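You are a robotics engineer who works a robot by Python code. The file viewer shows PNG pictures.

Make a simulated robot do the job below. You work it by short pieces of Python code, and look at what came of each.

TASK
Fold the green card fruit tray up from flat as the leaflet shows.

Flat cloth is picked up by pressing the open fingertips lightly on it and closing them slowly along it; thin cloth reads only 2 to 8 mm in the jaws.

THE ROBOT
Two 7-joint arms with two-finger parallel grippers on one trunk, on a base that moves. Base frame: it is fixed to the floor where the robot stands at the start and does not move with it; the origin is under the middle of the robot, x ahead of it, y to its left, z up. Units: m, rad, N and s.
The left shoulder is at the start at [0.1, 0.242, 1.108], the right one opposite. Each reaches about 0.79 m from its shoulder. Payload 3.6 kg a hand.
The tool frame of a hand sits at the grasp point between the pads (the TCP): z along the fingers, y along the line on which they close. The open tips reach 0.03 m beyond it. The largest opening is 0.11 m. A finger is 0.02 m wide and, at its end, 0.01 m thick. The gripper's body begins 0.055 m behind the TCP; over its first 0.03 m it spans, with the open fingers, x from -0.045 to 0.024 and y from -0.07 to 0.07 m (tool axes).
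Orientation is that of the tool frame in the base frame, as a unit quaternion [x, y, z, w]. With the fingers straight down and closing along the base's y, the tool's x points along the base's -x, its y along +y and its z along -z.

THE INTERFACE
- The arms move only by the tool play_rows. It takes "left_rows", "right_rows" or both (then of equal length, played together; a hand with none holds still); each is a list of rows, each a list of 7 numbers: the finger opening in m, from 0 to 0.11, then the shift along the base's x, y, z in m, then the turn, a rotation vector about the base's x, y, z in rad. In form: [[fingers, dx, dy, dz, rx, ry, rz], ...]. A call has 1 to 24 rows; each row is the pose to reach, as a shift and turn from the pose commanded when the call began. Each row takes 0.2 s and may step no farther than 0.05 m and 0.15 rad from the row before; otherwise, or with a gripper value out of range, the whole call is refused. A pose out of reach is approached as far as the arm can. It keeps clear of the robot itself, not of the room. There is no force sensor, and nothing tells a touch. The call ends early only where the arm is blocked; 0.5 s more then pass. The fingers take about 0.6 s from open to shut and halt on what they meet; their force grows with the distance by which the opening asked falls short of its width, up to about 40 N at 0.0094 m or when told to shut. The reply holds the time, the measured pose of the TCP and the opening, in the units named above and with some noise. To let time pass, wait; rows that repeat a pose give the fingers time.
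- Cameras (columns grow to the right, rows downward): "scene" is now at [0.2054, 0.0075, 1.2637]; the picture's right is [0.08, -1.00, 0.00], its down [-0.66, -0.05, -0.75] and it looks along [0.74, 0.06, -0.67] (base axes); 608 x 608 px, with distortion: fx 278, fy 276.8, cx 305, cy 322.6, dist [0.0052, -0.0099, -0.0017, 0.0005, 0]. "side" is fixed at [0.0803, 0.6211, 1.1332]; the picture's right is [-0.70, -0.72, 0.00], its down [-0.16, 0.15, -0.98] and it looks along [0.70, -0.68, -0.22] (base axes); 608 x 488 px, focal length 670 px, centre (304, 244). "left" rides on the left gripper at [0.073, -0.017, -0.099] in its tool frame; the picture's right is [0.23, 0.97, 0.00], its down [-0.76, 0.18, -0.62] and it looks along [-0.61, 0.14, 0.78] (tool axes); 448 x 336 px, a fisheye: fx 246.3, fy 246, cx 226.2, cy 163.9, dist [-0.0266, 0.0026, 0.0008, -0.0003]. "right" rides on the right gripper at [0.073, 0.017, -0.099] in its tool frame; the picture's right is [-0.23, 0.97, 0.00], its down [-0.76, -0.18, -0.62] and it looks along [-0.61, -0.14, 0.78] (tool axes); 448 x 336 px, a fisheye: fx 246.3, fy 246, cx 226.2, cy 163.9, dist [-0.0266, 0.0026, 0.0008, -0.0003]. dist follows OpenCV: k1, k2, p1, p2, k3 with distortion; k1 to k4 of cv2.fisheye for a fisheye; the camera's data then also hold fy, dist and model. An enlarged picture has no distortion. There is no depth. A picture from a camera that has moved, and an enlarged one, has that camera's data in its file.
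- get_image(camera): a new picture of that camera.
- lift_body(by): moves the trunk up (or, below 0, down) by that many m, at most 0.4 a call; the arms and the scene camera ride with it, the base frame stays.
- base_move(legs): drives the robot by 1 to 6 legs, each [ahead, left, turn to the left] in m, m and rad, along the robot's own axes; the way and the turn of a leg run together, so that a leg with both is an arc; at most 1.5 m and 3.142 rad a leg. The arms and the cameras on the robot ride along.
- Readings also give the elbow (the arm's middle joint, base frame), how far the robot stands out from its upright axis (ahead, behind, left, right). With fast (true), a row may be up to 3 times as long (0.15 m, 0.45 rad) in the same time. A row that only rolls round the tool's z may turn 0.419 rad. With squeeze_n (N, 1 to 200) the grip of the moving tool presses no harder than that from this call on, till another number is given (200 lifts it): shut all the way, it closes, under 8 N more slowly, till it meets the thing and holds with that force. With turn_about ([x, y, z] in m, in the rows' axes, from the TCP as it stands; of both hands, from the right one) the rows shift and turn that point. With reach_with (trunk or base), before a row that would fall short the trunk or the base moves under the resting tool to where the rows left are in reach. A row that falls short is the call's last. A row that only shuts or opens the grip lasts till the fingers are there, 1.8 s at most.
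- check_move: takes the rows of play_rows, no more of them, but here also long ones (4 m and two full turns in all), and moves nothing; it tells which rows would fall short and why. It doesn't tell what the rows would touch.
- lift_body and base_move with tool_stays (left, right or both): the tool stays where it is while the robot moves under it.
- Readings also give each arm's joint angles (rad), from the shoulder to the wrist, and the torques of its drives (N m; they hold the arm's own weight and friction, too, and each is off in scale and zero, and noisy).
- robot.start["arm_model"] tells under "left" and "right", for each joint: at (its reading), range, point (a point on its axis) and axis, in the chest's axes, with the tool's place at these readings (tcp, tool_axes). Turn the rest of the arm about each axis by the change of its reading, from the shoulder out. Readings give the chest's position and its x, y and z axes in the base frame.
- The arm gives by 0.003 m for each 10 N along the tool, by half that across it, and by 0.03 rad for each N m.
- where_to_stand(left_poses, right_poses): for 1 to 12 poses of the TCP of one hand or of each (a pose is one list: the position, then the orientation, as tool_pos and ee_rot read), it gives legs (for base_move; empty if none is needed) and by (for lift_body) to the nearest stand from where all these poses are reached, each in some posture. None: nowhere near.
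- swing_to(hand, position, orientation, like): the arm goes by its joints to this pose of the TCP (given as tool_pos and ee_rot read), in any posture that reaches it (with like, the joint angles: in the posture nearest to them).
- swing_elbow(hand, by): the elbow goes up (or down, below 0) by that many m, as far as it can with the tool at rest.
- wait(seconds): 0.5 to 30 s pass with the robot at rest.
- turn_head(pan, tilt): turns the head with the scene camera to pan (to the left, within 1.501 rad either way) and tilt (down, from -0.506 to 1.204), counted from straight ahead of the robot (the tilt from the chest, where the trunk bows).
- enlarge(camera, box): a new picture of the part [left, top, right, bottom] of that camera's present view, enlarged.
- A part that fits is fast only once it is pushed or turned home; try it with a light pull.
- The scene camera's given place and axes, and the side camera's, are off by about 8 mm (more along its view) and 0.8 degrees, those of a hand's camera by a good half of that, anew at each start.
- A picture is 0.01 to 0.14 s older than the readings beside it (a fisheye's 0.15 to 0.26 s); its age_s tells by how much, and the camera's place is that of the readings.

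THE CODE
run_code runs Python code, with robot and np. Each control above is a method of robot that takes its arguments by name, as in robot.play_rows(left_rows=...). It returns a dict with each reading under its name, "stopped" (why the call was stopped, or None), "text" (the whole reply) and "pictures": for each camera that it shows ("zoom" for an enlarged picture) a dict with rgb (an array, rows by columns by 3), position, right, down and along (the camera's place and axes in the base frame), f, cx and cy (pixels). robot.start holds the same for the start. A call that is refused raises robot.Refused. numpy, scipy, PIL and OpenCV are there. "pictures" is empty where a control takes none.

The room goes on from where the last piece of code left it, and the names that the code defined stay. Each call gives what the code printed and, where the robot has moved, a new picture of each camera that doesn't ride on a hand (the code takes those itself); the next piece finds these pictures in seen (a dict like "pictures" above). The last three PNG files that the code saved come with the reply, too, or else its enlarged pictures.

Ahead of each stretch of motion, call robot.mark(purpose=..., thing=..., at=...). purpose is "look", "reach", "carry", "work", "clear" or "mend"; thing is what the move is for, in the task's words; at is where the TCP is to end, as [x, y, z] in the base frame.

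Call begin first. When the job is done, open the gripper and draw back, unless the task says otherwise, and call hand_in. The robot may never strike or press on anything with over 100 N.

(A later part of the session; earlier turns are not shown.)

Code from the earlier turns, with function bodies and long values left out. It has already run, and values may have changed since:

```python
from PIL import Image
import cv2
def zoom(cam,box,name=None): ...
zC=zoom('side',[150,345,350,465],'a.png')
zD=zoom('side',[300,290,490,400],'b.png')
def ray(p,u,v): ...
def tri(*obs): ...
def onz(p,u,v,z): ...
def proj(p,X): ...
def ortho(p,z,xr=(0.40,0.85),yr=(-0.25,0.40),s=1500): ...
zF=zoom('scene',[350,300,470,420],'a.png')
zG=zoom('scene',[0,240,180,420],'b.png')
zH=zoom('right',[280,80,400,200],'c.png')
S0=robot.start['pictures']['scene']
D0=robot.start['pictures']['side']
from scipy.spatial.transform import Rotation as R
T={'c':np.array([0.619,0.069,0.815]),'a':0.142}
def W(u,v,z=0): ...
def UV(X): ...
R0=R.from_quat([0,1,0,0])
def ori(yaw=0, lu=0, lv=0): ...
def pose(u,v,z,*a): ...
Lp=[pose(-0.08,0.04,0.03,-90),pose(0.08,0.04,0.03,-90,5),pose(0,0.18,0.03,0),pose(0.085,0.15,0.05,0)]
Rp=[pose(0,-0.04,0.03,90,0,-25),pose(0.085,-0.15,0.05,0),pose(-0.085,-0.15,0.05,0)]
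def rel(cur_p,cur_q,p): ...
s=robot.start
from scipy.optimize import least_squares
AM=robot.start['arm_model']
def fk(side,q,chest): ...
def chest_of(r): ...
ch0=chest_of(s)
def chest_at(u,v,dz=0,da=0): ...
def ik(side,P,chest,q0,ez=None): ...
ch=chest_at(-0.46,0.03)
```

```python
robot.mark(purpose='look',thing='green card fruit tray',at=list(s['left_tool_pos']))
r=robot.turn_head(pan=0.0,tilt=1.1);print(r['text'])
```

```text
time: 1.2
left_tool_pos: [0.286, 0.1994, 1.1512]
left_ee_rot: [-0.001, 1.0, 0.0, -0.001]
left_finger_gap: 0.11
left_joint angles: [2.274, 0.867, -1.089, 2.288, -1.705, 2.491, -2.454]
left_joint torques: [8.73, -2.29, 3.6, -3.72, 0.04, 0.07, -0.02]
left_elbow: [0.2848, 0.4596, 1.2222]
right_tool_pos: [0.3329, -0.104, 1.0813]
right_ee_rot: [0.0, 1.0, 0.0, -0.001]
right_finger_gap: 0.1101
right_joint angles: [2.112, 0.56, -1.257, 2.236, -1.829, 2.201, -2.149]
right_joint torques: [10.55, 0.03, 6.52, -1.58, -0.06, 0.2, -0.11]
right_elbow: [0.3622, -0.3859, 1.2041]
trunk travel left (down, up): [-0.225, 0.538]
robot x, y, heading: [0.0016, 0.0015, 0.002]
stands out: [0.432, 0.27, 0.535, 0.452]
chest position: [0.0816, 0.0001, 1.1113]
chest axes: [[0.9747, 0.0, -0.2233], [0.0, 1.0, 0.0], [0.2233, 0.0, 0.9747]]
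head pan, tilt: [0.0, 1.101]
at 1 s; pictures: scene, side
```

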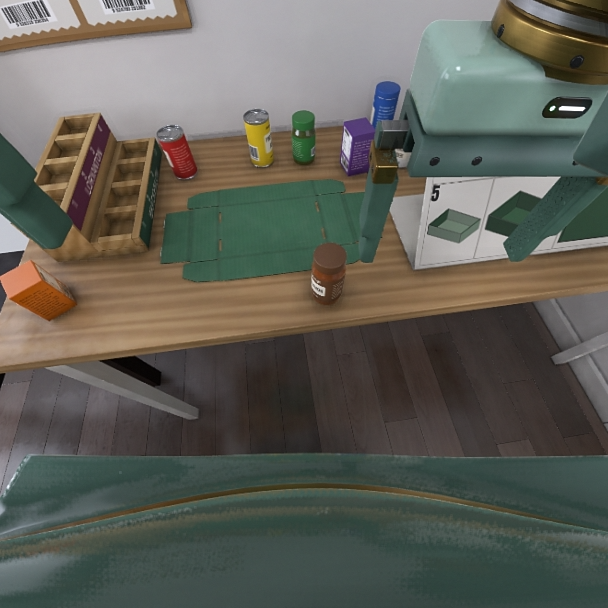

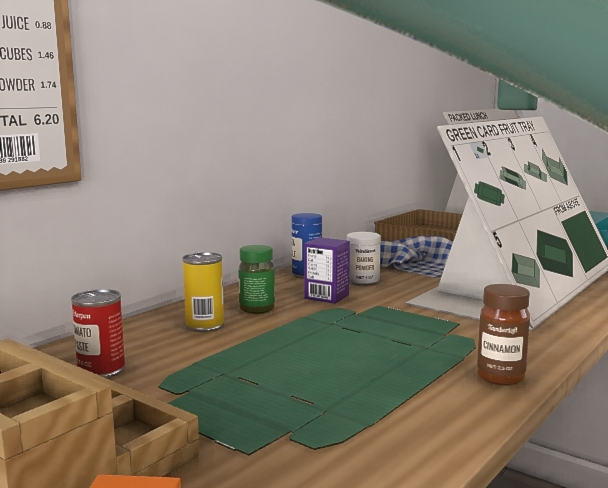

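```python
S1=seen['scene']
zS1=zoom('scene',[150,150,390,300])
robot.mark(purpose='reach',thing='green card fruit tray',at=list(np.array(s['left_tool_pos'])+[0,0,0.12]))
r=robot.lift_body(by=0.12);print(r['text'])
ch0=chest_of(r);last=r
for su,sv in [(-0.46,0.08),(-0.45,0.05)]:
  ch=chest_at(su,sv)
  for sd,nm,a in [('left','nearwall+',(-0.08,0.08,0.03,90)),('left','farwall+',(0.08,0.08,0.03,90)),('left','end',(0,0.17,0.03,0)),('left','hold',(0,-0.05,0.03,0)),('right','hold',(0,-0.06,0.03,0,0,-15)),('right','ear',(0.095,-0.15,0.05,0)),('right','ear',(0.095,-0.15,0.05,-30,-15)),('right','end',(0,-0.1,0.03,0))]:
    for ez in (1.15,1.25):
        q,e,er,pts=ik(sd,np.array(pose(*a)),ch,np.array(s[sd+'_joint angles']),ez)
        print(sd,nm,ez,np.round(q,2),'%.3f %.3f'%(e,er),'elb',np.round(UV(pts[3]),2),np.round(UV(pts[4]),2),np.round(UV(pts[5]),2))
```

```text
time: 3.3
left_tool_pos: [0.2862, 0.1995, 1.2704]
left_ee_rot: [-0.001, 1.0, 0.0, 0.0]
left_finger_gap: 0.11
left_joint angles: [2.255, 0.881, -1.302, 2.19, -1.745, 2.41, -2.573]
left_joint torques: [10.03, -3.19, 4.13, -3.53, 0.13, 0.15, -0.07]
left_elbow: [0.2398, 0.4683, 1.3528]
right_tool_pos: [0.3341, -0.1053, 1.2003]
right_ee_rot: [0.0, 1.0, 0.0, -0.003]
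right_finger_gap: 0.1101
right_joint angles: [2.147, 0.586, -1.484, 2.114, -1.737, 2.035, -2.257]
right_joint torques: [11.52, -0.26, 6.98, -1.71, 0.07, 0.3, -0.17]
right_elbow: [0.3082, -0.3887, 1.3507]
trunk travel left (down, up): [-0.345, 0.418]
robot x, y, heading: [0.0017, 0.0015, 0.002]
stands out: [0.395, 0.27, 0.533, 0.452]
chest position: [0.0403, 0.0007, 1.2291]
chest axes: [[0.9936, 0.0, -0.1128], [0.0, 1.0, -0.0001], [0.1128, 0.0001, 0.9936]]
head pan, tilt: [0.0, 1.101]
left nearwall+ 1.15 [ 1.46  0.16 -1.95  1.67 -2.25  1.41 -0.36] 0.000 0.000 elb [-0.1   0.35  0.33] [-0.07  0.26  0.29] [-0.08  0.08  0.22]
left nearwall+ 1.25 [ 1.82 -0.09 -2.39  1.67 -1.71  0.85 -0.13] 0.000 0.000 elb [-0.09  0.28  0.43] [-0.07  0.21  0.37] [-0.08  0.08  0.22]
left farwall+ 1.15 [ 1.46 -0.06 -1.94  0.84 -1.89  1.37 -1.02] 0.000 0.000 elb [-0.1   0.28  0.33] [-0.03  0.22  0.3 ] [0.08 0.08 0.22]
left farwall+ 1.25 [ 1.68 -0.24 -2.57  0.84 -1.06  1.04 -1.06] 0.000 0.001 elb [-0.1   0.23  0.39] [-0.03  0.19  0.34] [0.08 0.08 0.22]
left end 1.15 [ 1.45  0.38 -1.87  1.55 -2.19  1.4  -2.29] 0.000 0.000 elb [-0.11  0.41  0.33] [-0.06  0.34  0.29] [-0.    0.17  0.22]
left end 1.25 [ 1.82  0.13 -2.46  1.55 -1.56  0.83 -2.11] 0.000 0.000 elb [-0.09  0.35  0.43] [-0.04  0.29  0.37] [-0.    0.17  0.22]
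left hold 1.15 [ 1.45 -0.38 -2.04  0.75 -1.83  1.36 -2.37] 0.000 0.000 elb [-0.13  0.18  0.33] [-0.07  0.11  0.3 ] [-0.   -0.05  0.22]
left hold 1.25 [ 1.49 -0.4  -2.14  0.76 -1.69  1.3  -2.35] 0.000 0.004 elb [-0.13  0.18  0.34] [-0.07  0.11  0.31] [-0.   -0.05  0.22]
right hold 1.15 [ 1.42  0.65 -1.84  1.65 -1.98  1.1  -2.43] 0.000 0.000 elb [-0.15 -0.33  0.33] [-0.08 -0.27  0.29] [-0.   -0.11  0.21]
right hold 1.25 [ 1.83  0.4  -2.5   1.65 -1.35  0.54 -2.36] 0.000 0.000 elb [-0.11 -0.27  0.43] [-0.05 -0.22  0.36] [-0.   -0.11  0.21]
right ear 1.15 [ 1.42  0.56 -1.69  1.22 -2.13  1.48 -2.87] 0.000 0.000 elb [-0.13 -0.3   0.33] [-0.05 -0.27  0.3 ] [ 0.09 -0.15  0.24]
right ear 1.25 [ 1.83  0.33 -2.56  1.23 -1.21  0.92 -2.81] 0.000 0.000 elb [-0.1  -0.25  0.43] [-0.02 -0.22  0.38] [ 0.09 -0.15  0.24]
right ear 1.15 [ 1.4   0.68 -1.72  1.49 -2.35  1.26 -2.02] 0.000 0.000 elb [-0.15 -0.34  0.33] [-0.07 -0.29  0.3 ] [ 0.05 -0.15  0.23]
right ear 1.25 [ 1.84  0.47 -2.46  1.49 -1.82  0.73 -1.71] 0.000 0.000 elb [-0.11 -0.29  0.43] [-0.05 -0.25  0.37] [ 0.05 -0.15  0.23]
right end 1.15 [ 1.42  0.63 -1.83  1.66 -2.24  1.41 -2.44] 0.000 0.000 elb [-0.14 -0.32  0.33] [-0.08 -0.26  0.29] [-0.   -0.1   0.22]
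right end 1.25 [ 1.83  0.4  -2.47  1.66 -1.69  0.85 -2.21] 0.000 0.000 elb [-0.11 -0.26  0.43] [-0.05 -0.22  0.37] [-0.   -0.1   0.22]
left nearwall+ 1.15 [ 1.46  0.26 -1.96  1.78 -2.3   1.42 -0.35] 0.000 0.000 elb [-0.09  0.35  0.33] [-0.07  0.26  0.29] [-0.08  0.08  0.22]
left nearwall+ 1.25 [ 1.82  0.01 -2.39  1.78 -1.83  0.87 -0.07] 0.000 0.000 elb [-0.08  0.28  0.43] [-0.06  0.21  0.36] [-0.08  0.08  0.22]
left farwall+ 1.15 [ 1.46  0.07 -1.9   1.03 -1.98  1.38 -0.96] 0.000 0.000 elb [-0.09  0.29  0.33] [-0.02  0.23  0.3 ] [0.08 0.08 0.22]
left farwall+ 1.25 [ 1.74 -0.15 -2.57  1.03 -1.09  0.94 -0.98] 0.000 0.000 elb [-0.08  0.23  0.41] [-0.01  0.19  0.36] [0.08 0.08 0.22]
left end 1.15 [ 1.44  0.48 -1.87  1.64 -2.23  1.41 -2.3 ] 0.000 0.000 elb [-0.11  0.41  0.33] [-0.06  0.34  0.29] [-0.    0.17  0.22]
left end 1.25 [ 1.82  0.24 -2.45  1.64 -1.67  0.85 -2.08] 0.000 0.000 elb [-0.08  0.35  0.43] [-0.04  0.29  0.37] [-0.    0.17  0.22]
left hold 1.15 [ 1.46 -0.23 -1.97  1.01 -1.97  1.38 -2.25] 0.000 0.000 elb [-0.1   0.2   0.33] [-0.05  0.12  0.3 ] [-0.   -0.05  0.22]
left hold 1.25 [ 1.7  -0.4  -2.45  1.01 -1.25  1.01 -2.23] 0.000 0.001 elb [-0.11  0.15  0.39] [-0.06  0.09  0.35] [-0.   -0.05  0.22]
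right hold 1.15 [ 1.43  0.58 -1.87  1.67 -2.02  1.08 -2.32] 0.000 0.000 elb [-0.13 -0.34  0.33] [-0.07 -0.28  0.29] [-0.   -0.11  0.21]
right hold 1.25 [ 1.83  0.33 -2.49  1.67 -1.42  0.53 -2.21] 0.000 0.000 elb [-0.09 -0.28  0.43] [-0.04 -0.23  0.36] [-0.   -0.11  0.21]
right ear 1.15 [ 1.42  0.53 -1.71  1.28 -2.15  1.48 -2.78] 0.000 0.000 elb [-0.12 -0.32  0.33] [-0.04 -0.28  0.3 ] [ 0.09 -0.15  0.24]
right ear 1.25 [ 1.83  0.3  -2.51  1.28 -1.29  0.92 -2.7 ] 0.000 0.000 elb [-0.09 -0.27  0.43] [-0.01 -0.24  0.38] [ 0.09 -0.15  0.24]
right ear 1.15 [ 1.41  0.64 -1.74  1.53 -2.39  1.29 -1.93] 0.000 0.000 elb [-0.13 -0.35  0.33] [-0.06 -0.3   0.3 ] [ 0.05 -0.15  0.23]
right ear 1.25 [ 1.83  0.42 -2.44  1.53 -1.89  0.76 -1.6 ] 0.000 0.000 elb [-0.1  -0.3   0.43] [-0.03 -0.26  0.37] [ 0.05 -0.15  0.23]
right end 1.15 [ 1.43  0.57 -1.85  1.68 -2.25  1.41 -2.35] 0.000 0.000 elb [-0.12 -0.34  0.33] [-0.07 -0.27  0.29] [-0.   -0.1   0.22]
right end 1.25 [ 1.83  0.33 -2.45  1.68 -1.71  0.85 -2.12] 0.000 0.000 elb [-0.09 -0.27  0.43] [-0.04 -0.22  0.37] [-0.   -0.1   0.22]
at 3 s; pictures: scene, side, 023_zoom.png
```

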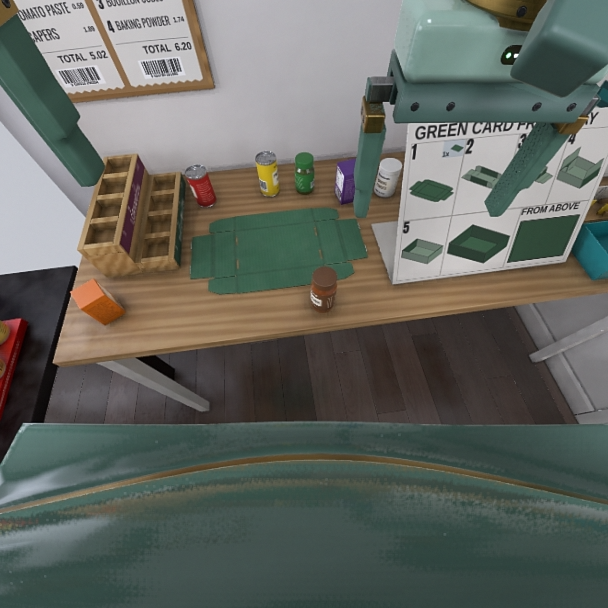

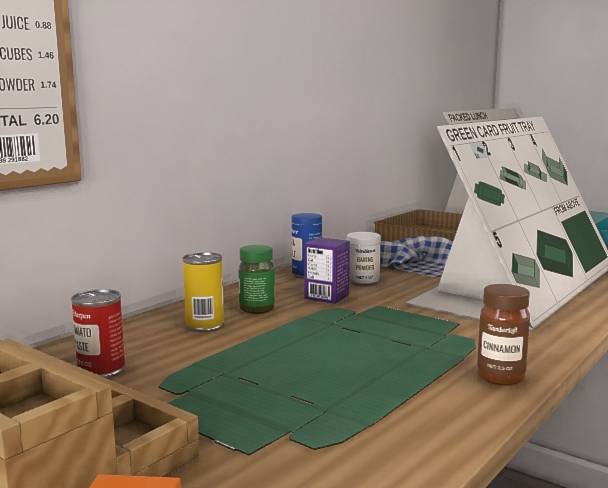

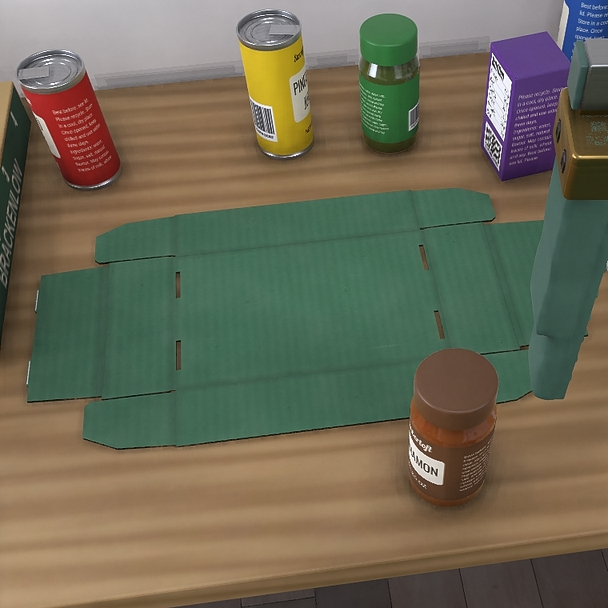

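```python
zoom('scene',[395,110,608,290],'a.png')
zS2=zoom('scene',[180,195,380,305],'b.png')
robot.mark(purpose='reach',thing='green card fruit tray',at=[0.42,0.30,1.27])
r=robot.base_move(legs=[[0.167,0.052,0.14]]);print(r['text']);last=r
zS3=zoom('scene',[190,220,430,400],'c.png')
```

```text
time: 6.2
left_tool_pos: [0.422, 0.3008, 1.2717]
left_ee_rot: [-0.071, 0.997, -0.001, 0.001]
left_finger_gap: 0.11
left_joint angles: [2.257, 0.88, -1.302, 2.189, -1.744, 2.412, -2.574]
left_joint torques: [9.72, -3.12, 4.43, -3.61, 0.08, 0.11, -0.05]
left_elbow: [0.3406, 0.5567, 1.3536]
right_tool_pos: [0.5103, 0.0063, 1.2031]
right_ee_rot: [-0.071, 0.997, 0.0, -0.002]
right_finger_gap: 0.1101
right_joint angles: [2.149, 0.586, -1.484, 2.114, -1.737, 2.035, -2.257]
right_joint torques: [10.99, 0.26, 6.84, -1.6, -0.02, 0.23, -0.13]
right_elbow: [0.5216, -0.2809, 1.3554]
trunk travel left (down, up): [-0.343, 0.42]
robot x, y, heading: [0.163, 0.0641, 0.134]
stands out: [0.394, 0.312, 0.533, 0.451]
chest position: [0.2071, 0.0691, 1.2295]
chest axes: [[0.9838, 0.1395, -0.1126], [-0.1404, 0.9901, -0.0003], [0.1114, 0.0161, 0.9936]]
head pan, tilt: [0.0, 1.101]
at 6 s; pictures: scene, side, a.png, b.png, c.png
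```

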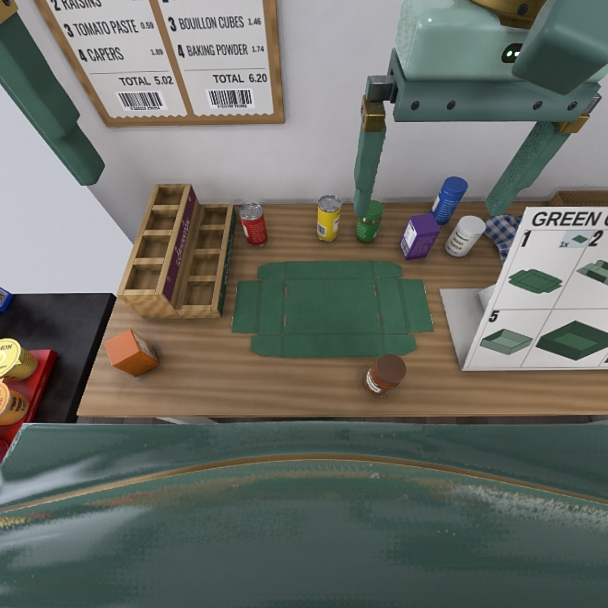

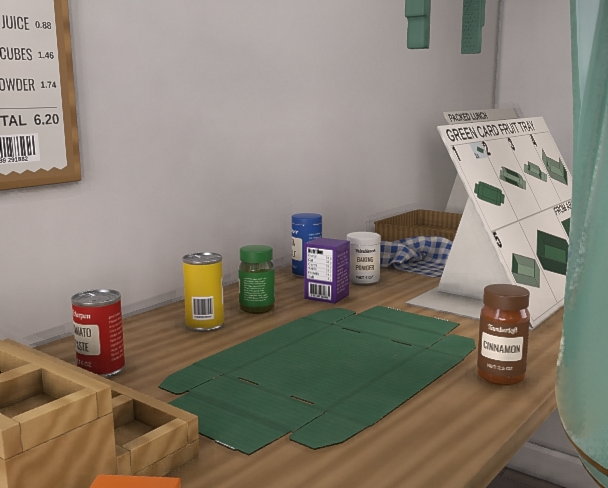

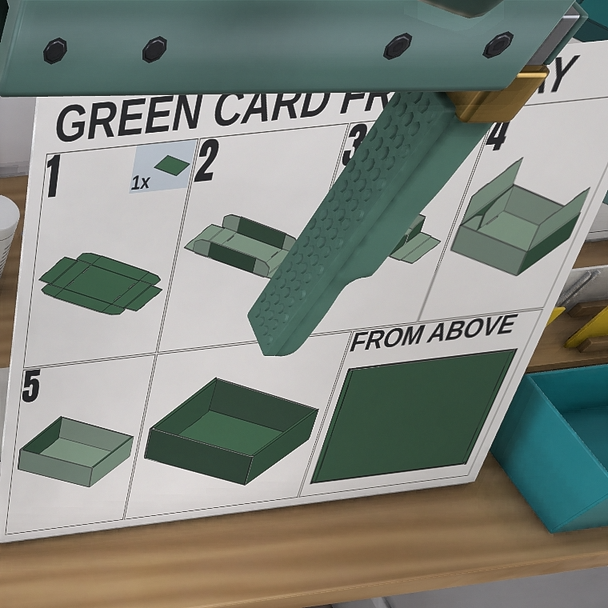

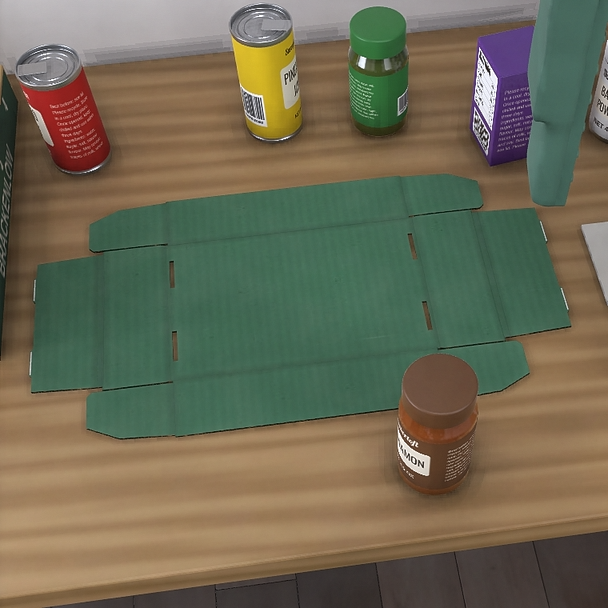

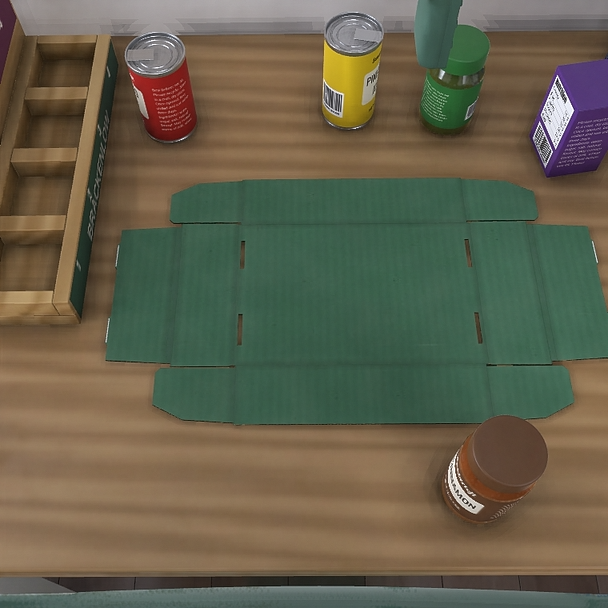

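```python
zS4=zoom('scene',[225,250,335,360],'a.png')
zS5=zoom('scene',[330,250,440,360],'b.png')
def orthoT(p,z=0.0,ur=(-0.25,0.25),vr=(-0.3,0.32),s=1800):
    us=ur[1]-np.arange(int((ur[1]-ur[0])*s))/s; vs=vr[1]-np.arange(int((vr[1]-vr[0])*s))/s
    V,U=np.meshgrid(vs,us);c,sn=np.cos(T['a']),np.sin(T['a'])
    P=(T['c']+np.stack([c*U-sn*V,sn*U+c*V,np.full_like(U,z)],-1)).reshape(-1,3)
    uv=proj(p,P).reshape(U.shape+(2,)).astype(np.float32)
    im=cv2.remap(p['rgb'],uv[...,0],uv[...,1],cv2.INTER_LINEAR)
    for x in np.arange(np.ceil(ur[0]*20)/20,ur[1],0.05):
        r=int(round((ur[1]-x)*s));im[r:r+1,::4]=(255,255,0);cv2.putText(im,'%.2f'%x,(2,r-2),0,0.4,(255,255,255),1)
    for y in np.arange(np.ceil(vr[0]*20)/20,vr[1],0.05):
        c=int(round((vr[1]-y)*s));im[::4,c:c+1]=(255,255,0);cv2.putText(im,'%.2f'%y,(c+2,12),0,0.4,(255,255,255),1)
    return im
z=zoom('scene',[180,180,520,420])
Image.fromarray(orthoT(z,0.002)).save('c.png')
print(zS4['position'],zS4['along'])
```

```text
[0.2952 0.0823 1.3545] [ 0.4477  0.0633 -0.8919]
at 6 s; pictures: a.png, b.png, c.png
```

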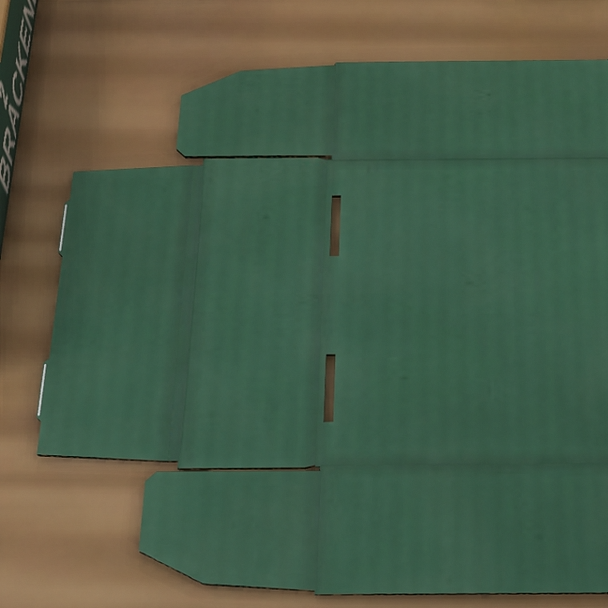

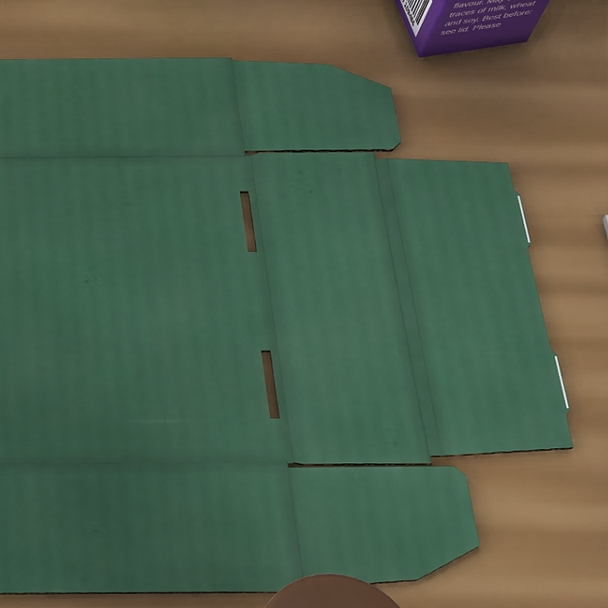

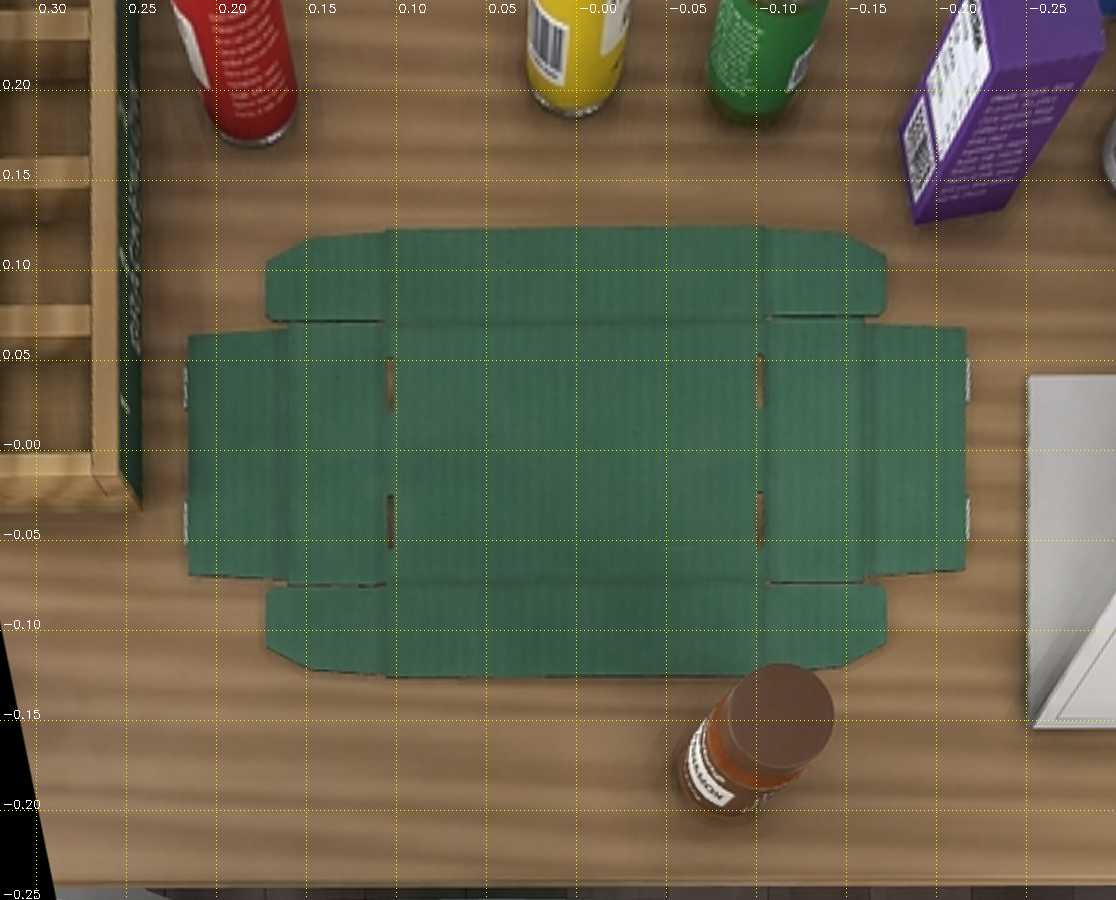

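```python
from scipy.spatial.transform import Slerp
T['a']=0.148;T['c']=W(-0.001,0.0)
CMD={sd:[0.11,np.array(last[sd+'_tool_pos']),R.from_quat(last[sd+'_ee_rot'])] for sd in ('left','right')}
def P(g,u,v,z,yaw=0,lu=0,lv=0,fy=0):
    # pose whose fingertip point (0.03 beyond the TCP, fy along the tool's y) is at tray coordinates u,v,z
    o=ori(yaw,lu,lv);return [g,W(u,v,z)-o.apply([0,fy,0.03]),o]
def interp(a,b,n):
    sl=Slerp([0,1],R.concatenate([a[2],b[2]]))
    return [[a[0]+(b[0]-a[0])*t,a[1]+(b[1]-a[1])*t,sl(t)] for t in np.arange(1,n+1)/n]
def need(a,b,dm=0.04,da=0.13):
    return max(1,int(np.ceil(max(np.linalg.norm(b[1]-a[1])/dm,(b[2]*a[2].inv()).magnitude()/da)-1e-9)))
def path(sd,wps,dm=0.04,da=0.13,start=None):
    out=[];a=start or CMD[sd]
    for w in wps:
        n=w[3] if len(w)>3 else need(a,w,dm,da)
        out+=interp(a,w,max(n,need(a,w,0.048,0.145)));a=w
    return out
def torows(sd,ps):
    c=CMD[sd];return [[float(np.clip(p[0],0,0.11))]+[float(x) for x in p[1]-c[1]]+[float(x) for x in (p[2]*c[2].inv()).as_rotvec()] for p in ps]
def pad(L,Rr):
    n=max(len(L or []),len(Rr or []))
    return (L+[L[-1]]*(n-len(L)) if L else None),(Rr+[Rr[-1]]*(n-len(Rr)) if Rr else None),n
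def check(L=None,Rr=None):
    L,Rr,n=pad(L,Rr);idx=np.unique(np.linspace(0,n-1,min(n,24)).round().astype(int));kw={}
    if L:kw['left_rows']=torows('left',[L[i] for i in idx])
    if Rr:kw['right_rows']=torows('right',[Rr[i] for i in idx])
    t=robot.check_move(**kw)['text'];print('check:',t);return t
def status(r=None):
    r=r or last
    for sd in ('left','right'):
        p=np.array(r[sd+'_tool_pos']);o=R.from_quat(r[sd+'_ee_rot'])
        print(sd,'tip',UV(p+o.apply([0,0,0.03])),'err mm',np.round((UV(p)-UV(CMD[sd][1]))*1000,1),'rot',np.round((o*CMD[sd][2].inv()).as_rotvec(),3),'gap',r[sd+'_finger_gap'],'elb',np.round(UV(r[sd+'_elbow']),2),'\n   q',r[sd+'_joint angles'],'tq',r[sd+'_joint torques'])
def play(L=None,Rr=None,quiet=False,**k):
    global last
    L,Rr,n=pad(L,Rr)
    for i in range(0,n,24):
        kw={}
        if L:kw['left_rows']=torows('left',L[i:i+24])
        if Rr:kw['right_rows']=torows('right',Rr[i:i+24])
        r=robot.play_rows(**kw,**k);last=r
        if r['stopped']:
            print('STOPPED',r['text'])
            for sd,X in (('left',L),('right',Rr)):
                if X:CMD[sd]=[X[i:i+24][-1][0],np.array(r[sd+'_tool_pos']),R.from_quat(r[sd+'_ee_rot'])]
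            return False
        if L:CMD['left']=list(L[i:i+24][-1][:3])
        if Rr:CMD['right']=list(Rr[i:i+24][-1][:3])
        extra=[x for x in r['text'].split('\n') if 'short' in x]
        if extra:print(extra)
    if not quiet:status()
    return True
def pic(cam,name=None,sc=2):
    p=robot.get_image(camera=cam)['pictures'][cam]
    if name:Image.fromarray(p['rgb']).resize((p['rgb'].shape[1]*sc,p['rgb'].shape[0]*sc),Image.LANCZOS).save(name)
    return p
print(ori(90).apply([0,1,0]),ori(90).apply([1,0,0]))
# yaw 90: tool y points to -u (near finger is +y)
Lh=lambda u,z,g=0.10,lu=-3.5,v=0.085:P(g,u,v,z,90,lu,0,fy=g/2)
Rh=lambda z:P(0.11,0.01,-0.052,z,0,-15,3,fy=0.058)
Lw=[Lh(-0.132,0.12),Lh(-0.132,0.0),Lh(-0.11,0.03),Lh(-0.05,0.03),Lh(-0.05,0.07),Lh(0.03,0.07,lu=3.5),Lh(0.032,0.006,lu=3.5)]
Rw=[Rh(0.12),Rh(0.0)]
check(Lw,Rw)
```

```text
[-0.9891 -0.1475  0.    ] [ 0.1475 -0.9891  0.    ]
check: every row is in reach
at 6 s; pictures: scene, side
```

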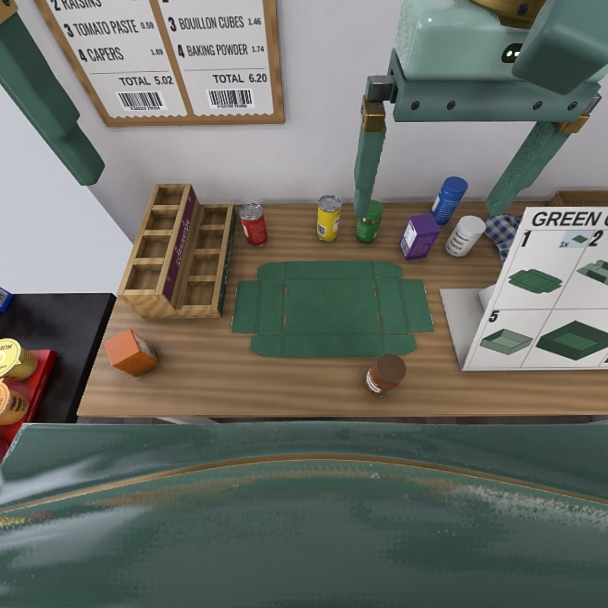

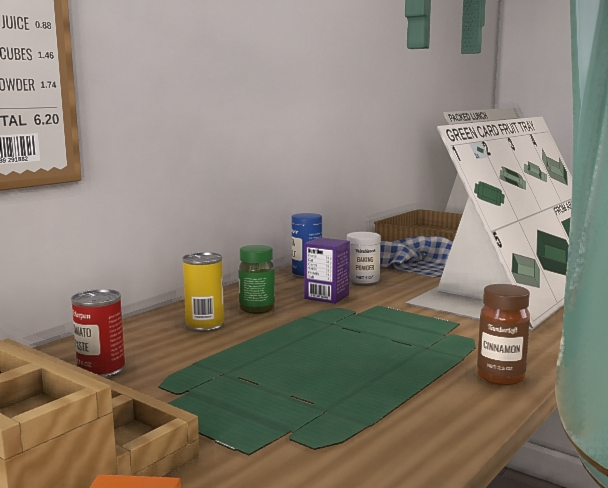

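```python
robot.mark(purpose='reach',thing='near long wall and floor of the fruit tray',at=list(Lh(-0.132,0.0)[1]))
L=path('left',[Lh(-0.132,0.10)+[14]]);Rr=path('right',[Rh(0.10)+[len(L)]])
play(L,Rr)
hL1=pic('left','a.png');hR1=pic('right','b.png')
```

```text
left tip [-0.0832  0.085   0.102 ] err mm [-1.2 -0.1 -1.1] rot [ 0.003 -0.003  0.002] gap 0.1 elb [-0.09  0.37  0.33] 
   q [1.396, 0.33, -1.581, 2.007, -2.56, 1.951, -0.527] tq [13.51, -0.61, 6.27, 2.53, -0.12, -0.06, -0.05]
right tip [ 0.0082 -0.1098  0.1017] err mm [-1.4  0.1 -1.3] rot [ 0.001 -0.002  0.002] gap 0.1101 elb [-0.13 -0.36  0.41] 
   q [1.702, 0.693, -1.92, 2.047, -2.44, 1.511, -2.133] tq [12.96, 0.85, 7.62, 1.96, -0.34, 0.15, -0.07]
at 10 s; pictures: scene, side, a.png, b.png
```

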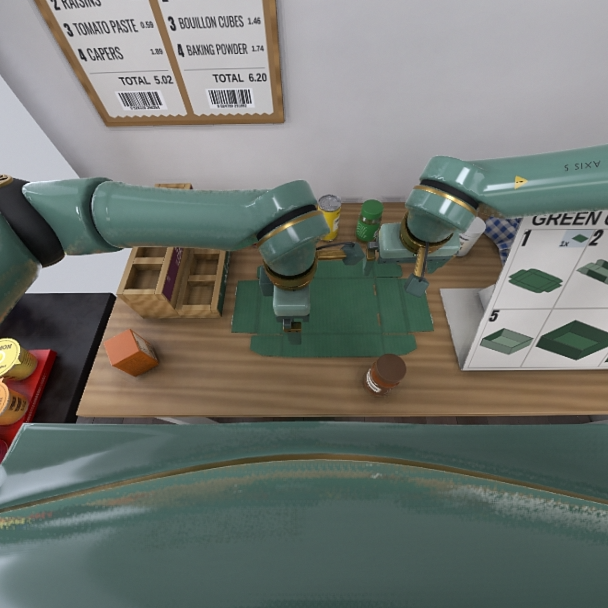

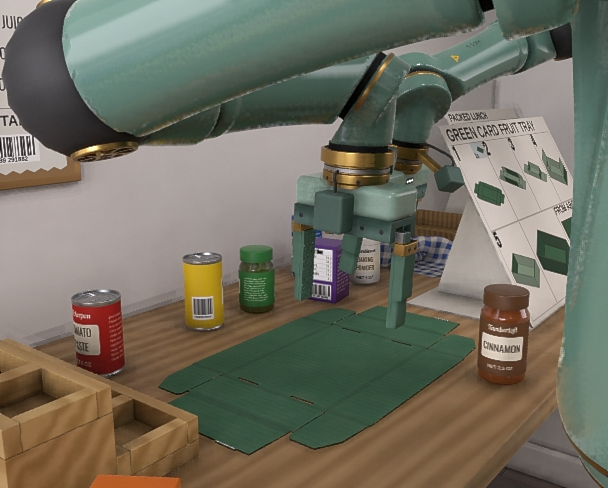

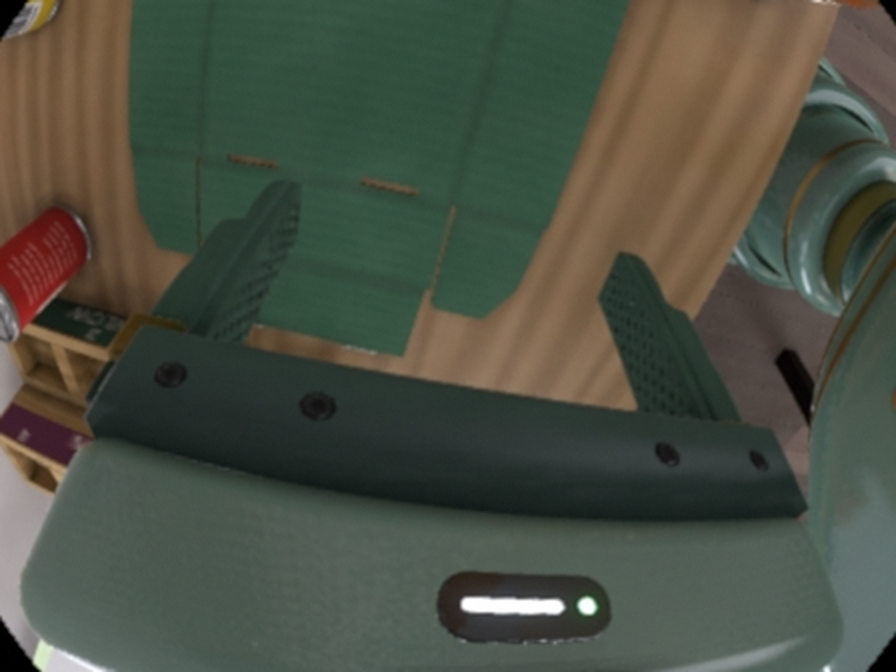

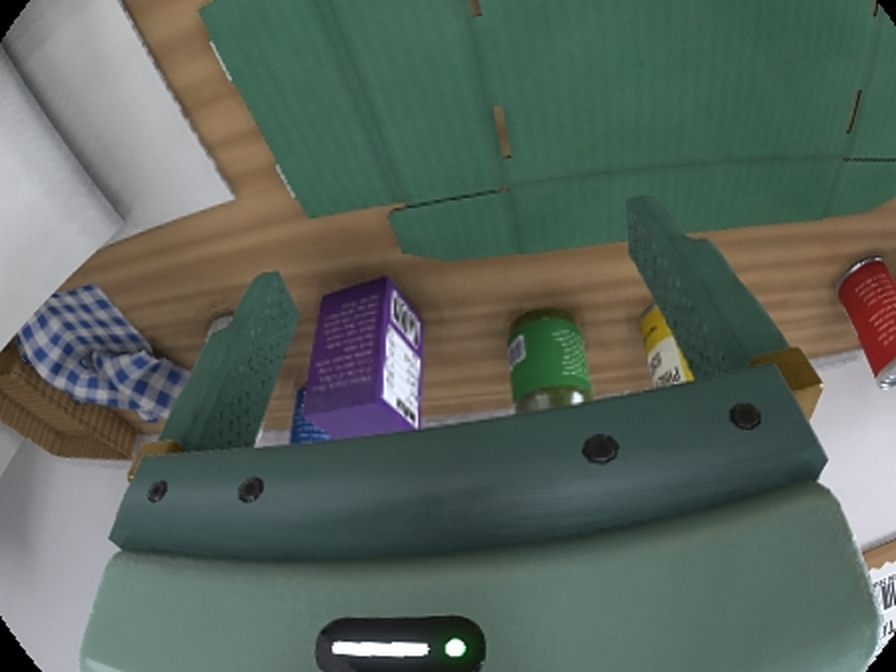

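```python
for nm,q in dict(slotLf=(252,161),slotLn=(389,186),nLf=(198,158),nLn=(453,207),cLn=(403,355),wLn=(547,228),wLf=(132,147)).items(): print('L',nm,UV(onz(hL1,q[0]/2-.25,q[1]/2-.25,0.817)))
for nm,q in dict(slotRf=(502,131),nRf=(503,189),slotLf=(854,111),nLf=(845,159),cRf=(309,217),cRn=(202,10),wRf=(520,254)).items(): print('R',nm,UV(onz(hR1,q[0]/2-.25,q[1]/2-.25,0.817)))
for nm,q in dict(slotLf=(335,225),slotLn=(329,388),nLf=(331,157),nLn=(320,467),cLn=(38,455),wLn=(316,594),wLf=(336,63)).items(): print('S',nm,UV(onz(zS4,*q,0.817)))
for nm,q in dict(slotRf=(248,221),nRf=(246,153),cRf=(510,163),cRn=(573,447),wRf=(231,58)).items(): print('S',nm,UV(onz(zS5,*q,0.817)))
print(tri((hL1,126,80.5),(hR1,427,55.5)),tri((hL1,126,80.5),(zS4,335,225)),tri((hR1,251,65.5),(zS5,248,221)))
# leaflet board as a point cloud
bl=UV([0.4856,-0.1968,0.82]);tl=UV([0.6332,-0.1699,1.0904]);print(bl,tl)
BOARD=np.array([bl+(tl-bl)*a+np.array([0,-b,0]) for a in np.linspace(0,1,30) for b in np.linspace(0,0.35,36)])
def armclear(q,chest):
    p,Rm,pts=fk('right',q,chest);pts=[UV(x) for x in pts]+[UV(p)];out=[]
    for i in (3,4,5,6):
        S=pts[i]+(pts[i+1]-pts[i])*np.linspace(0,1,20)[:,None];out.append(np.min(np.linalg.norm(S[:,None]-BOARD[None],axis=2)))
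    return np.round(out,3)
ch=chest_of(last);print(armclear(last['right_joint angles'],ch))
p=Rh(0.0)
for ez in (1.1,1.15,1.2):
    q,e,er,pts=ik('right',np.r_[p[1],p[2].as_quat()],ch,np.array(last['right_joint angles']),ez);print(UV(pts[3]),armclear(q,ch))
```

```text
L slotLf [0.0251 0.1101 0.002 ]
L slotLn [-0.0505  0.11    0.002 ]
L nLf [0.0593 0.113  0.002 ]
L nLn [-0.0845  0.1136  0.002 ]
L cLn [-0.0768  0.2187  0.002 ]
L wLn [-0.1342  0.112   0.002 ]
L wLf [0.1076 0.1111 0.002 ]
R slotRf [ 0.0276 -0.0891  0.002 ]
R nRf [ 0.0631 -0.0944  0.002 ]
R slotLf [0.029  0.1166 0.002 ]
R nLf [0.0641 0.1205 0.002 ]
R cRf [ 0.0553 -0.2013  0.002 ]
R cRn [-0.0752 -0.1999  0.002 ]
R wRf [ 0.1133 -0.092   0.002 ]
S slotLf [0.0379 0.1028 0.002 ]
S slotLn [-0.0389  0.1033  0.002 ]
S nLf [0.0726 0.1053 0.002 ]
S nLn [-0.0731  0.1058  0.002 ]
S cLn [-0.0673  0.2151  0.002 ]
S wLn [-0.1247  0.1058  0.002 ]
S wLf [0.1235 0.1044 0.002 ]
S slotRf [ 0.0383 -0.1026  0.002 ]
S nRf [ 0.073  -0.1059  0.002 ]
S cRf [ 0.067  -0.2181  0.002 ]
S cRn [-0.067 -0.216  0.002]
S wRf [ 0.1246 -0.1054  0.002 ]
(array([0.6229, 0.1757, 0.8292]), np.float64(0.0011010543720297763)) (array([0.617 , 0.1686, 0.8488]), np.float64(0.002967371170547244)) (array([ 0.6334, -0.0177,  0.8653]), np.float64(0.0032982424094736766))
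[-0.1701 -0.2432  0.005 ] [-0.0202 -0.2384  0.2754]
[0.121 0.097 0.137 0.136]
[-0.1618 -0.3549  0.2857] [0.067 0.047 0.141 0.145]
[-0.1353 -0.3469  0.3351] [0.068 0.049 0.141 0.145]
[-0.1123 -0.3241  0.3846] [0.073 0.056 0.141 0.145]
at 10 s; pictures: none, as the robot has not moved
```

```python
BOARD=BOARD+np.array([-0.008,0.008,0])
for lu,lv,g in [(-15,3,0.11),(-25,3,0.11),(-25,6,0.11),(-25,3,0.07),(-30,5,0.08)]:
    p=P(g,0.02,-0.052,0,0,lu,lv,fy=g/2+0.003)
    for ez in (1.16,1.25):
        q,e,er,pts=ik('right',np.r_[p[1],p[2].as_quat()],ch,np.array(last['right_joint angles']),ez);print(lu,lv,g,np.round(q,2),UV(pts[3]),armclear(q,ch))
def toolpts(sd,r=None):
    r=r or last;p=np.array(r[sd+'_tool_pos']);o=R.from_quat(r[sd+'_ee_rot']);g=r[sd+'_finger_gap']
    return p+o.apply([[x,y*g/2,0.03] for y in (-1,1) for x in (-0.01,0.01)])
def draw(p,X,name=None,sc=1,col=(255,0,0),im=None,closed=False):
    if im is None: im=np.array(Image.fromarray(p['rgb']).resize((p['rgb'].shape[1]*sc,p['rgb'].shape[0]*sc),Image.LANCZOS))
    for u,v in (proj(p,X)+0.5)*sc-0.5:
        if abs(u)<5000 and abs(v)<5000: cv2.circle(im,(int(round(u)),int(round(v))),2,col,-1)
    if name:Image.fromarray(im).save(name)
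    return im
zl=zoom('left',[90,40,380,200]);draw(zl,toolpts('left'),'a.png',2)
zr=zoom('right',[100,60,370,200]);draw(zr,toolpts('right'),'b.png',2)
zs=zoom('side',[280,220,430,340]);draw(zs,np.r_[toolpts('left'),toolpts('right')],'c.png',1)
print(proj(zl,toolpts('left'))*2,proj(zr,toolpts('right'))*2,proj(zs,toolpts('left')))
```

```text
-15 3 0.11 [ 1.47  0.61 -1.96  1.83 -2.57  1.34 -2.08] [-0.1286 -0.3406  0.345 ] [0.058 0.036 0.134 0.143]
-15 3 0.11 [ 1.83  0.37 -2.47  1.83 -2.28  0.9  -1.66] [-0.0932 -0.2799  0.4338] [0.092 0.064 0.134 0.143]
-25 3 0.11 [ 1.48  0.62 -2.05  1.94 -2.85  1.35 -1.85] [-0.1307 -0.344   0.3449] [0.066 0.049 0.133 0.137]
-25 3 0.11 [ 1.83  0.34 -2.55  1.94 -2.67  0.98 -1.32] [-0.0906 -0.2717  0.4336] [0.09  0.071 0.133 0.137]
-25 6 0.11 [ 1.48  0.59 -2.05  1.93 -2.86  1.43 -1.88] [-0.1253 -0.3351  0.345 ] [0.064 0.051 0.143 0.145]
-25 6 0.11 [ 1.83  0.31 -2.53  1.93 -2.64  1.05 -1.37] [-0.0881 -0.2631  0.4337] [0.092 0.078 0.143 0.145]
-25 3 0.07 [ 1.49  0.55 -2.06  1.91 -2.83  1.36 -1.82] [-0.12   -0.3256  0.3449] [0.06  0.05  0.153 0.156]
-25 3 0.07 [ 1.83  0.27 -2.54  1.91 -2.64  0.99 -1.3 ] [-0.085  -0.2508  0.4335] [0.094 0.084 0.153 0.156]
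-30 5 0.08 [ 1.69  0.4  -2.37  1.95 -2.86  1.27 -1.47] [-0.0952 -0.2861  0.393 ] [0.068 0.064 0.154 0.155]
-30 5 0.08 [ 1.82  0.24 -2.57  1.95 -2.79  1.11 -1.21] [-0.0831 -0.2429  0.4301] [0.093 0.088 0.154 0.155]
[[203.3391 497.791 ]
 [204.3244 422.8999]
 [576.3654 570.3873]
 [607.6407 508.4701]] [[196.6801 550.6977]
 [159.1341 481.2312]
 [664.2992 459.3505]
 [664.6178 373.656 ]] [[ 65.4012 324.6929]
 [111.8483 306.7436]
 [395.482  427.1625]
 [438.2421 405.2538]]
at 10 s; pictures: a.png, b.png, c.png
```

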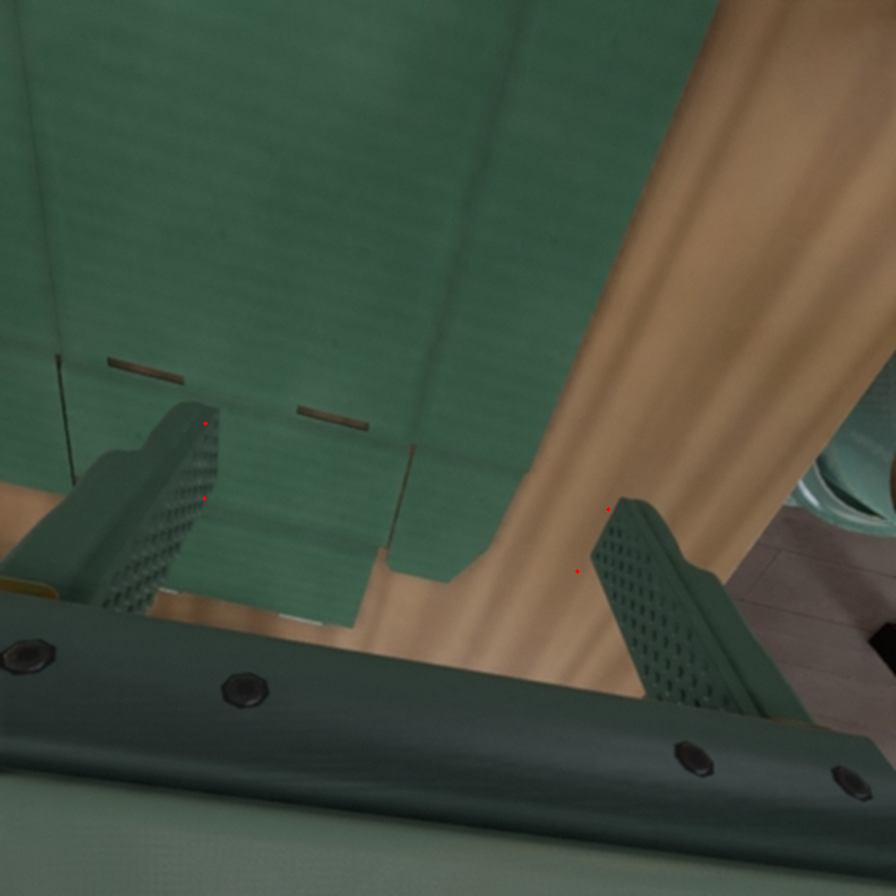

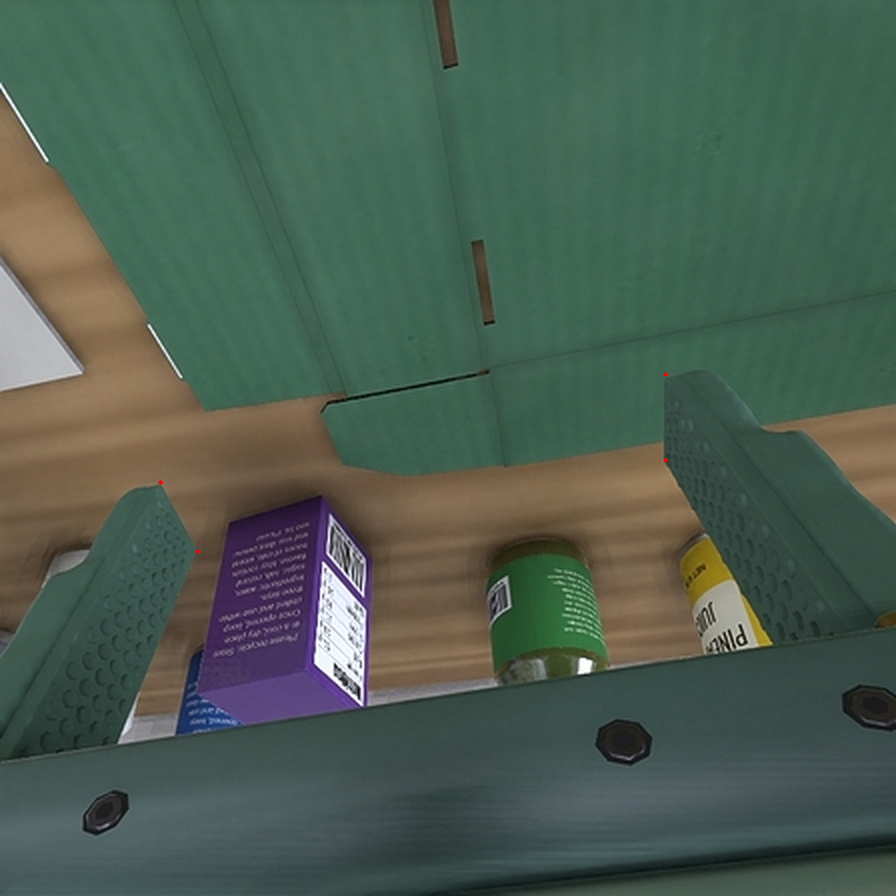

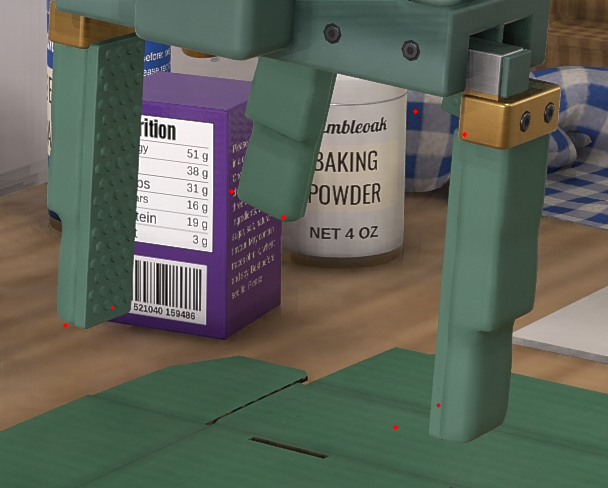

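```python
TL,TR=toolpts('left'),toolpts('right')
h=lambda q:(q[0]/2-.25,q[1]/2-.25)
OBS=[] # camera name, picture, feature (name or 3d point), pixel
def add(cam,p,d,f=lambda q:q):
    for k,q in d.items():OBS.append((cam,p,k,f(q)))
add('left',zl,dict(sLf=(146,370),sLn=(333,418),nLf=(58,355),nLn=(412,446),cLn=(354,627),wLn=(531,471)),h)
add('left',hL1,dict(wLf=(132,147)),h)
add('right',zr,dict(sRf=(483,282),nRf=(489,371),cRf=(204,410),wRf=(505,465)),h)
add('right',hR1,dict(sLf=(854,111),nLf=(845,159),cRn=(202,10)),h)
add('scene',zS4,dict(sLf=(335,225),sLn=(329,388),nLf=(331,157),nLn=(320,467),cLn=(38,455),wLn=(316,594),wLf=(336,63),cLf=(74,171)))
add('scene',zS5,dict(sRf=(248,221),sRn=(270,384),nRf=(246,153),nRn=(288,465),cRf=(510,163),cRn=(573,447),wRf=(231,58)))
add('side',zC,dict(sLn=(463,228),sLf=(298,171),nLn=(538,262),nLf=(224,151),cLn=(302,393),wLf=(131,117)))
add('side',zD,dict(sRn=(323,237),sRf=(164,197),nRn=(405,254),nRf=(101,178),cRf=(248,118),cRn=(511,176),wRn=(526,287)))
for X,q in zip(TL,[(217,484),(218,409),(591,555),(621,498)]):OBS.append(('left',zl,X,h(q)))
for X,q in zip(TR,[(196,549),(161,485),(665,457),(666,376)]):OBS.append(('right',zr,X,h(q)))
for X,q in zip(TL,[(86,328),(128,312),(430,434)]):OBS.append(('side',zs,X,q))
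CAMS=['left','right','scene','side']
def corr(p,d):
    B=np.array([p['right'],p['down'],p['along']]).T;B2=B@R.from_rotvec(d[3:]).as_matrix()
    q=dict(p);q['position']=p['position']+B@d[:3];q['right'],q['down'],q['along']=B2.T;return q
def feat(k,x):
    i='snwc'.index(k[0]);a,b=x[4+2*i:6+2*i];u=a*(1 if k[2]=='f' else -1);v=b*(1 if k[1]=='L' else -1)
    c,sn=np.cos(x[3]),np.sin(x[3]);return x[:3]+np.array([c*u-sn*v,sn*u+c*v,0])
def res(x):
    o=[]
    for cam,p,k,q in OBS:
        i=CAMS.index(cam);pc=corr(p,x[12+6*i:18+6*i]);X=feat(k,x) if isinstance(k,str) else k
        dist=np.linalg.norm(X-pc['position']);o+=list((proj(pc,X)[0]-q)/p['f']*dist/0.0006)
    for i,cam in enumerate(CAMS):
        sp=np.array([0.003]*3+[0.006]*3) if i<2 else np.array([0.006,0.006,0.015]+[0.01]*3)
        o+=list(x[12+6*i:18+6*i]/sp)
    return np.array(o)
x0=np.r_[W(0,0,0.002),T['a'],0.038,0.103,0.073,0.106,0.124,0.106,0.067,0.216,np.zeros(24)]
o=least_squares(res,x0,x_scale=0.01);x=o.x;cov=np.linalg.inv(o.jac.T@o.jac)
print(x[:12],np.sqrt(np.diag(cov))[:12]);print(x[12:].reshape(4,6));print(np.round(o.fun,1));print(UV(x[:3]))
```

```text
[0.6048 0.0791 0.822  0.1429 0.0372 0.1003 0.0711 0.1032 0.121  0.1023
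 0.0647 0.2105] [0.0005 0.0004 0.0006 0.0023 0.0002 0.0004 0.0003 0.0004 0.0005 0.0004
 0.0003 0.0007]
[[-0.0024  0.0028 -0.0001 -0.0039 -0.006  -0.0003]
 [ 0.0002  0.0004 -0.0003  0.0025 -0.0015  0.0005]
 [-0.0022  0.0011  0.0037 -0.009  -0.0135  0.0049]
 [-0.0048  0.0003  0.0226 -0.0008 -0.0001  0.0017]]
[ 0.4 -0.2  0.2 -0.8  0.7  0.   0.8 -1.3 -0.2  1.4 -1.1  0.1 -1.1  0.1
  0.6  0.5 -0.3 -0.6  1.2 -0.3  0.8  0.6  0.1  0.4 -0.9 -0.1 -2.  -0.9
  0.   0.4  0.1 -0.1 -0.4  0.2 -1.   0.5 -0.2 -0.7  0.2 -0.4  0.2 -0.4
 -0.1  0.8  0.7  0.2  0.4  0.1  0.7 -0.2  0.7 -0.4 -1.4  0.2 -0.4  0.1
  0.6 -0.3 -0.2  0.6 -0.1  0.5  1.  -0.7 -0.2 -0.2 -0.5 -0.   0.1  0.
 -0.   0.1 -0.  -0.1 -0.2  0.5 -0.1 -0.   0.3 -0.1 -0.1 -0.  -0.2 -0.4
  0.1  0.4  0.4  0.  -0.9  1.6  0.2 -1.2  0.8  0.9 -0.2 -1.3 -0.3  1.
 -0.6 -0.7 -0.8  0.3  1.6 -0.9 -0.8  0.3 -0.8  0.9 -0.  -0.7 -1.  -0.1
  0.1  0.1 -0.1  0.4 -0.2  0.1 -0.4  0.2  0.2 -0.9 -1.3  0.5 -0.8  0.1
  1.5 -0.1 -0.   0.2]
[-0.0116  0.0121  0.007 ]
at 10 s; pictures: none, as the robot has not moved
```

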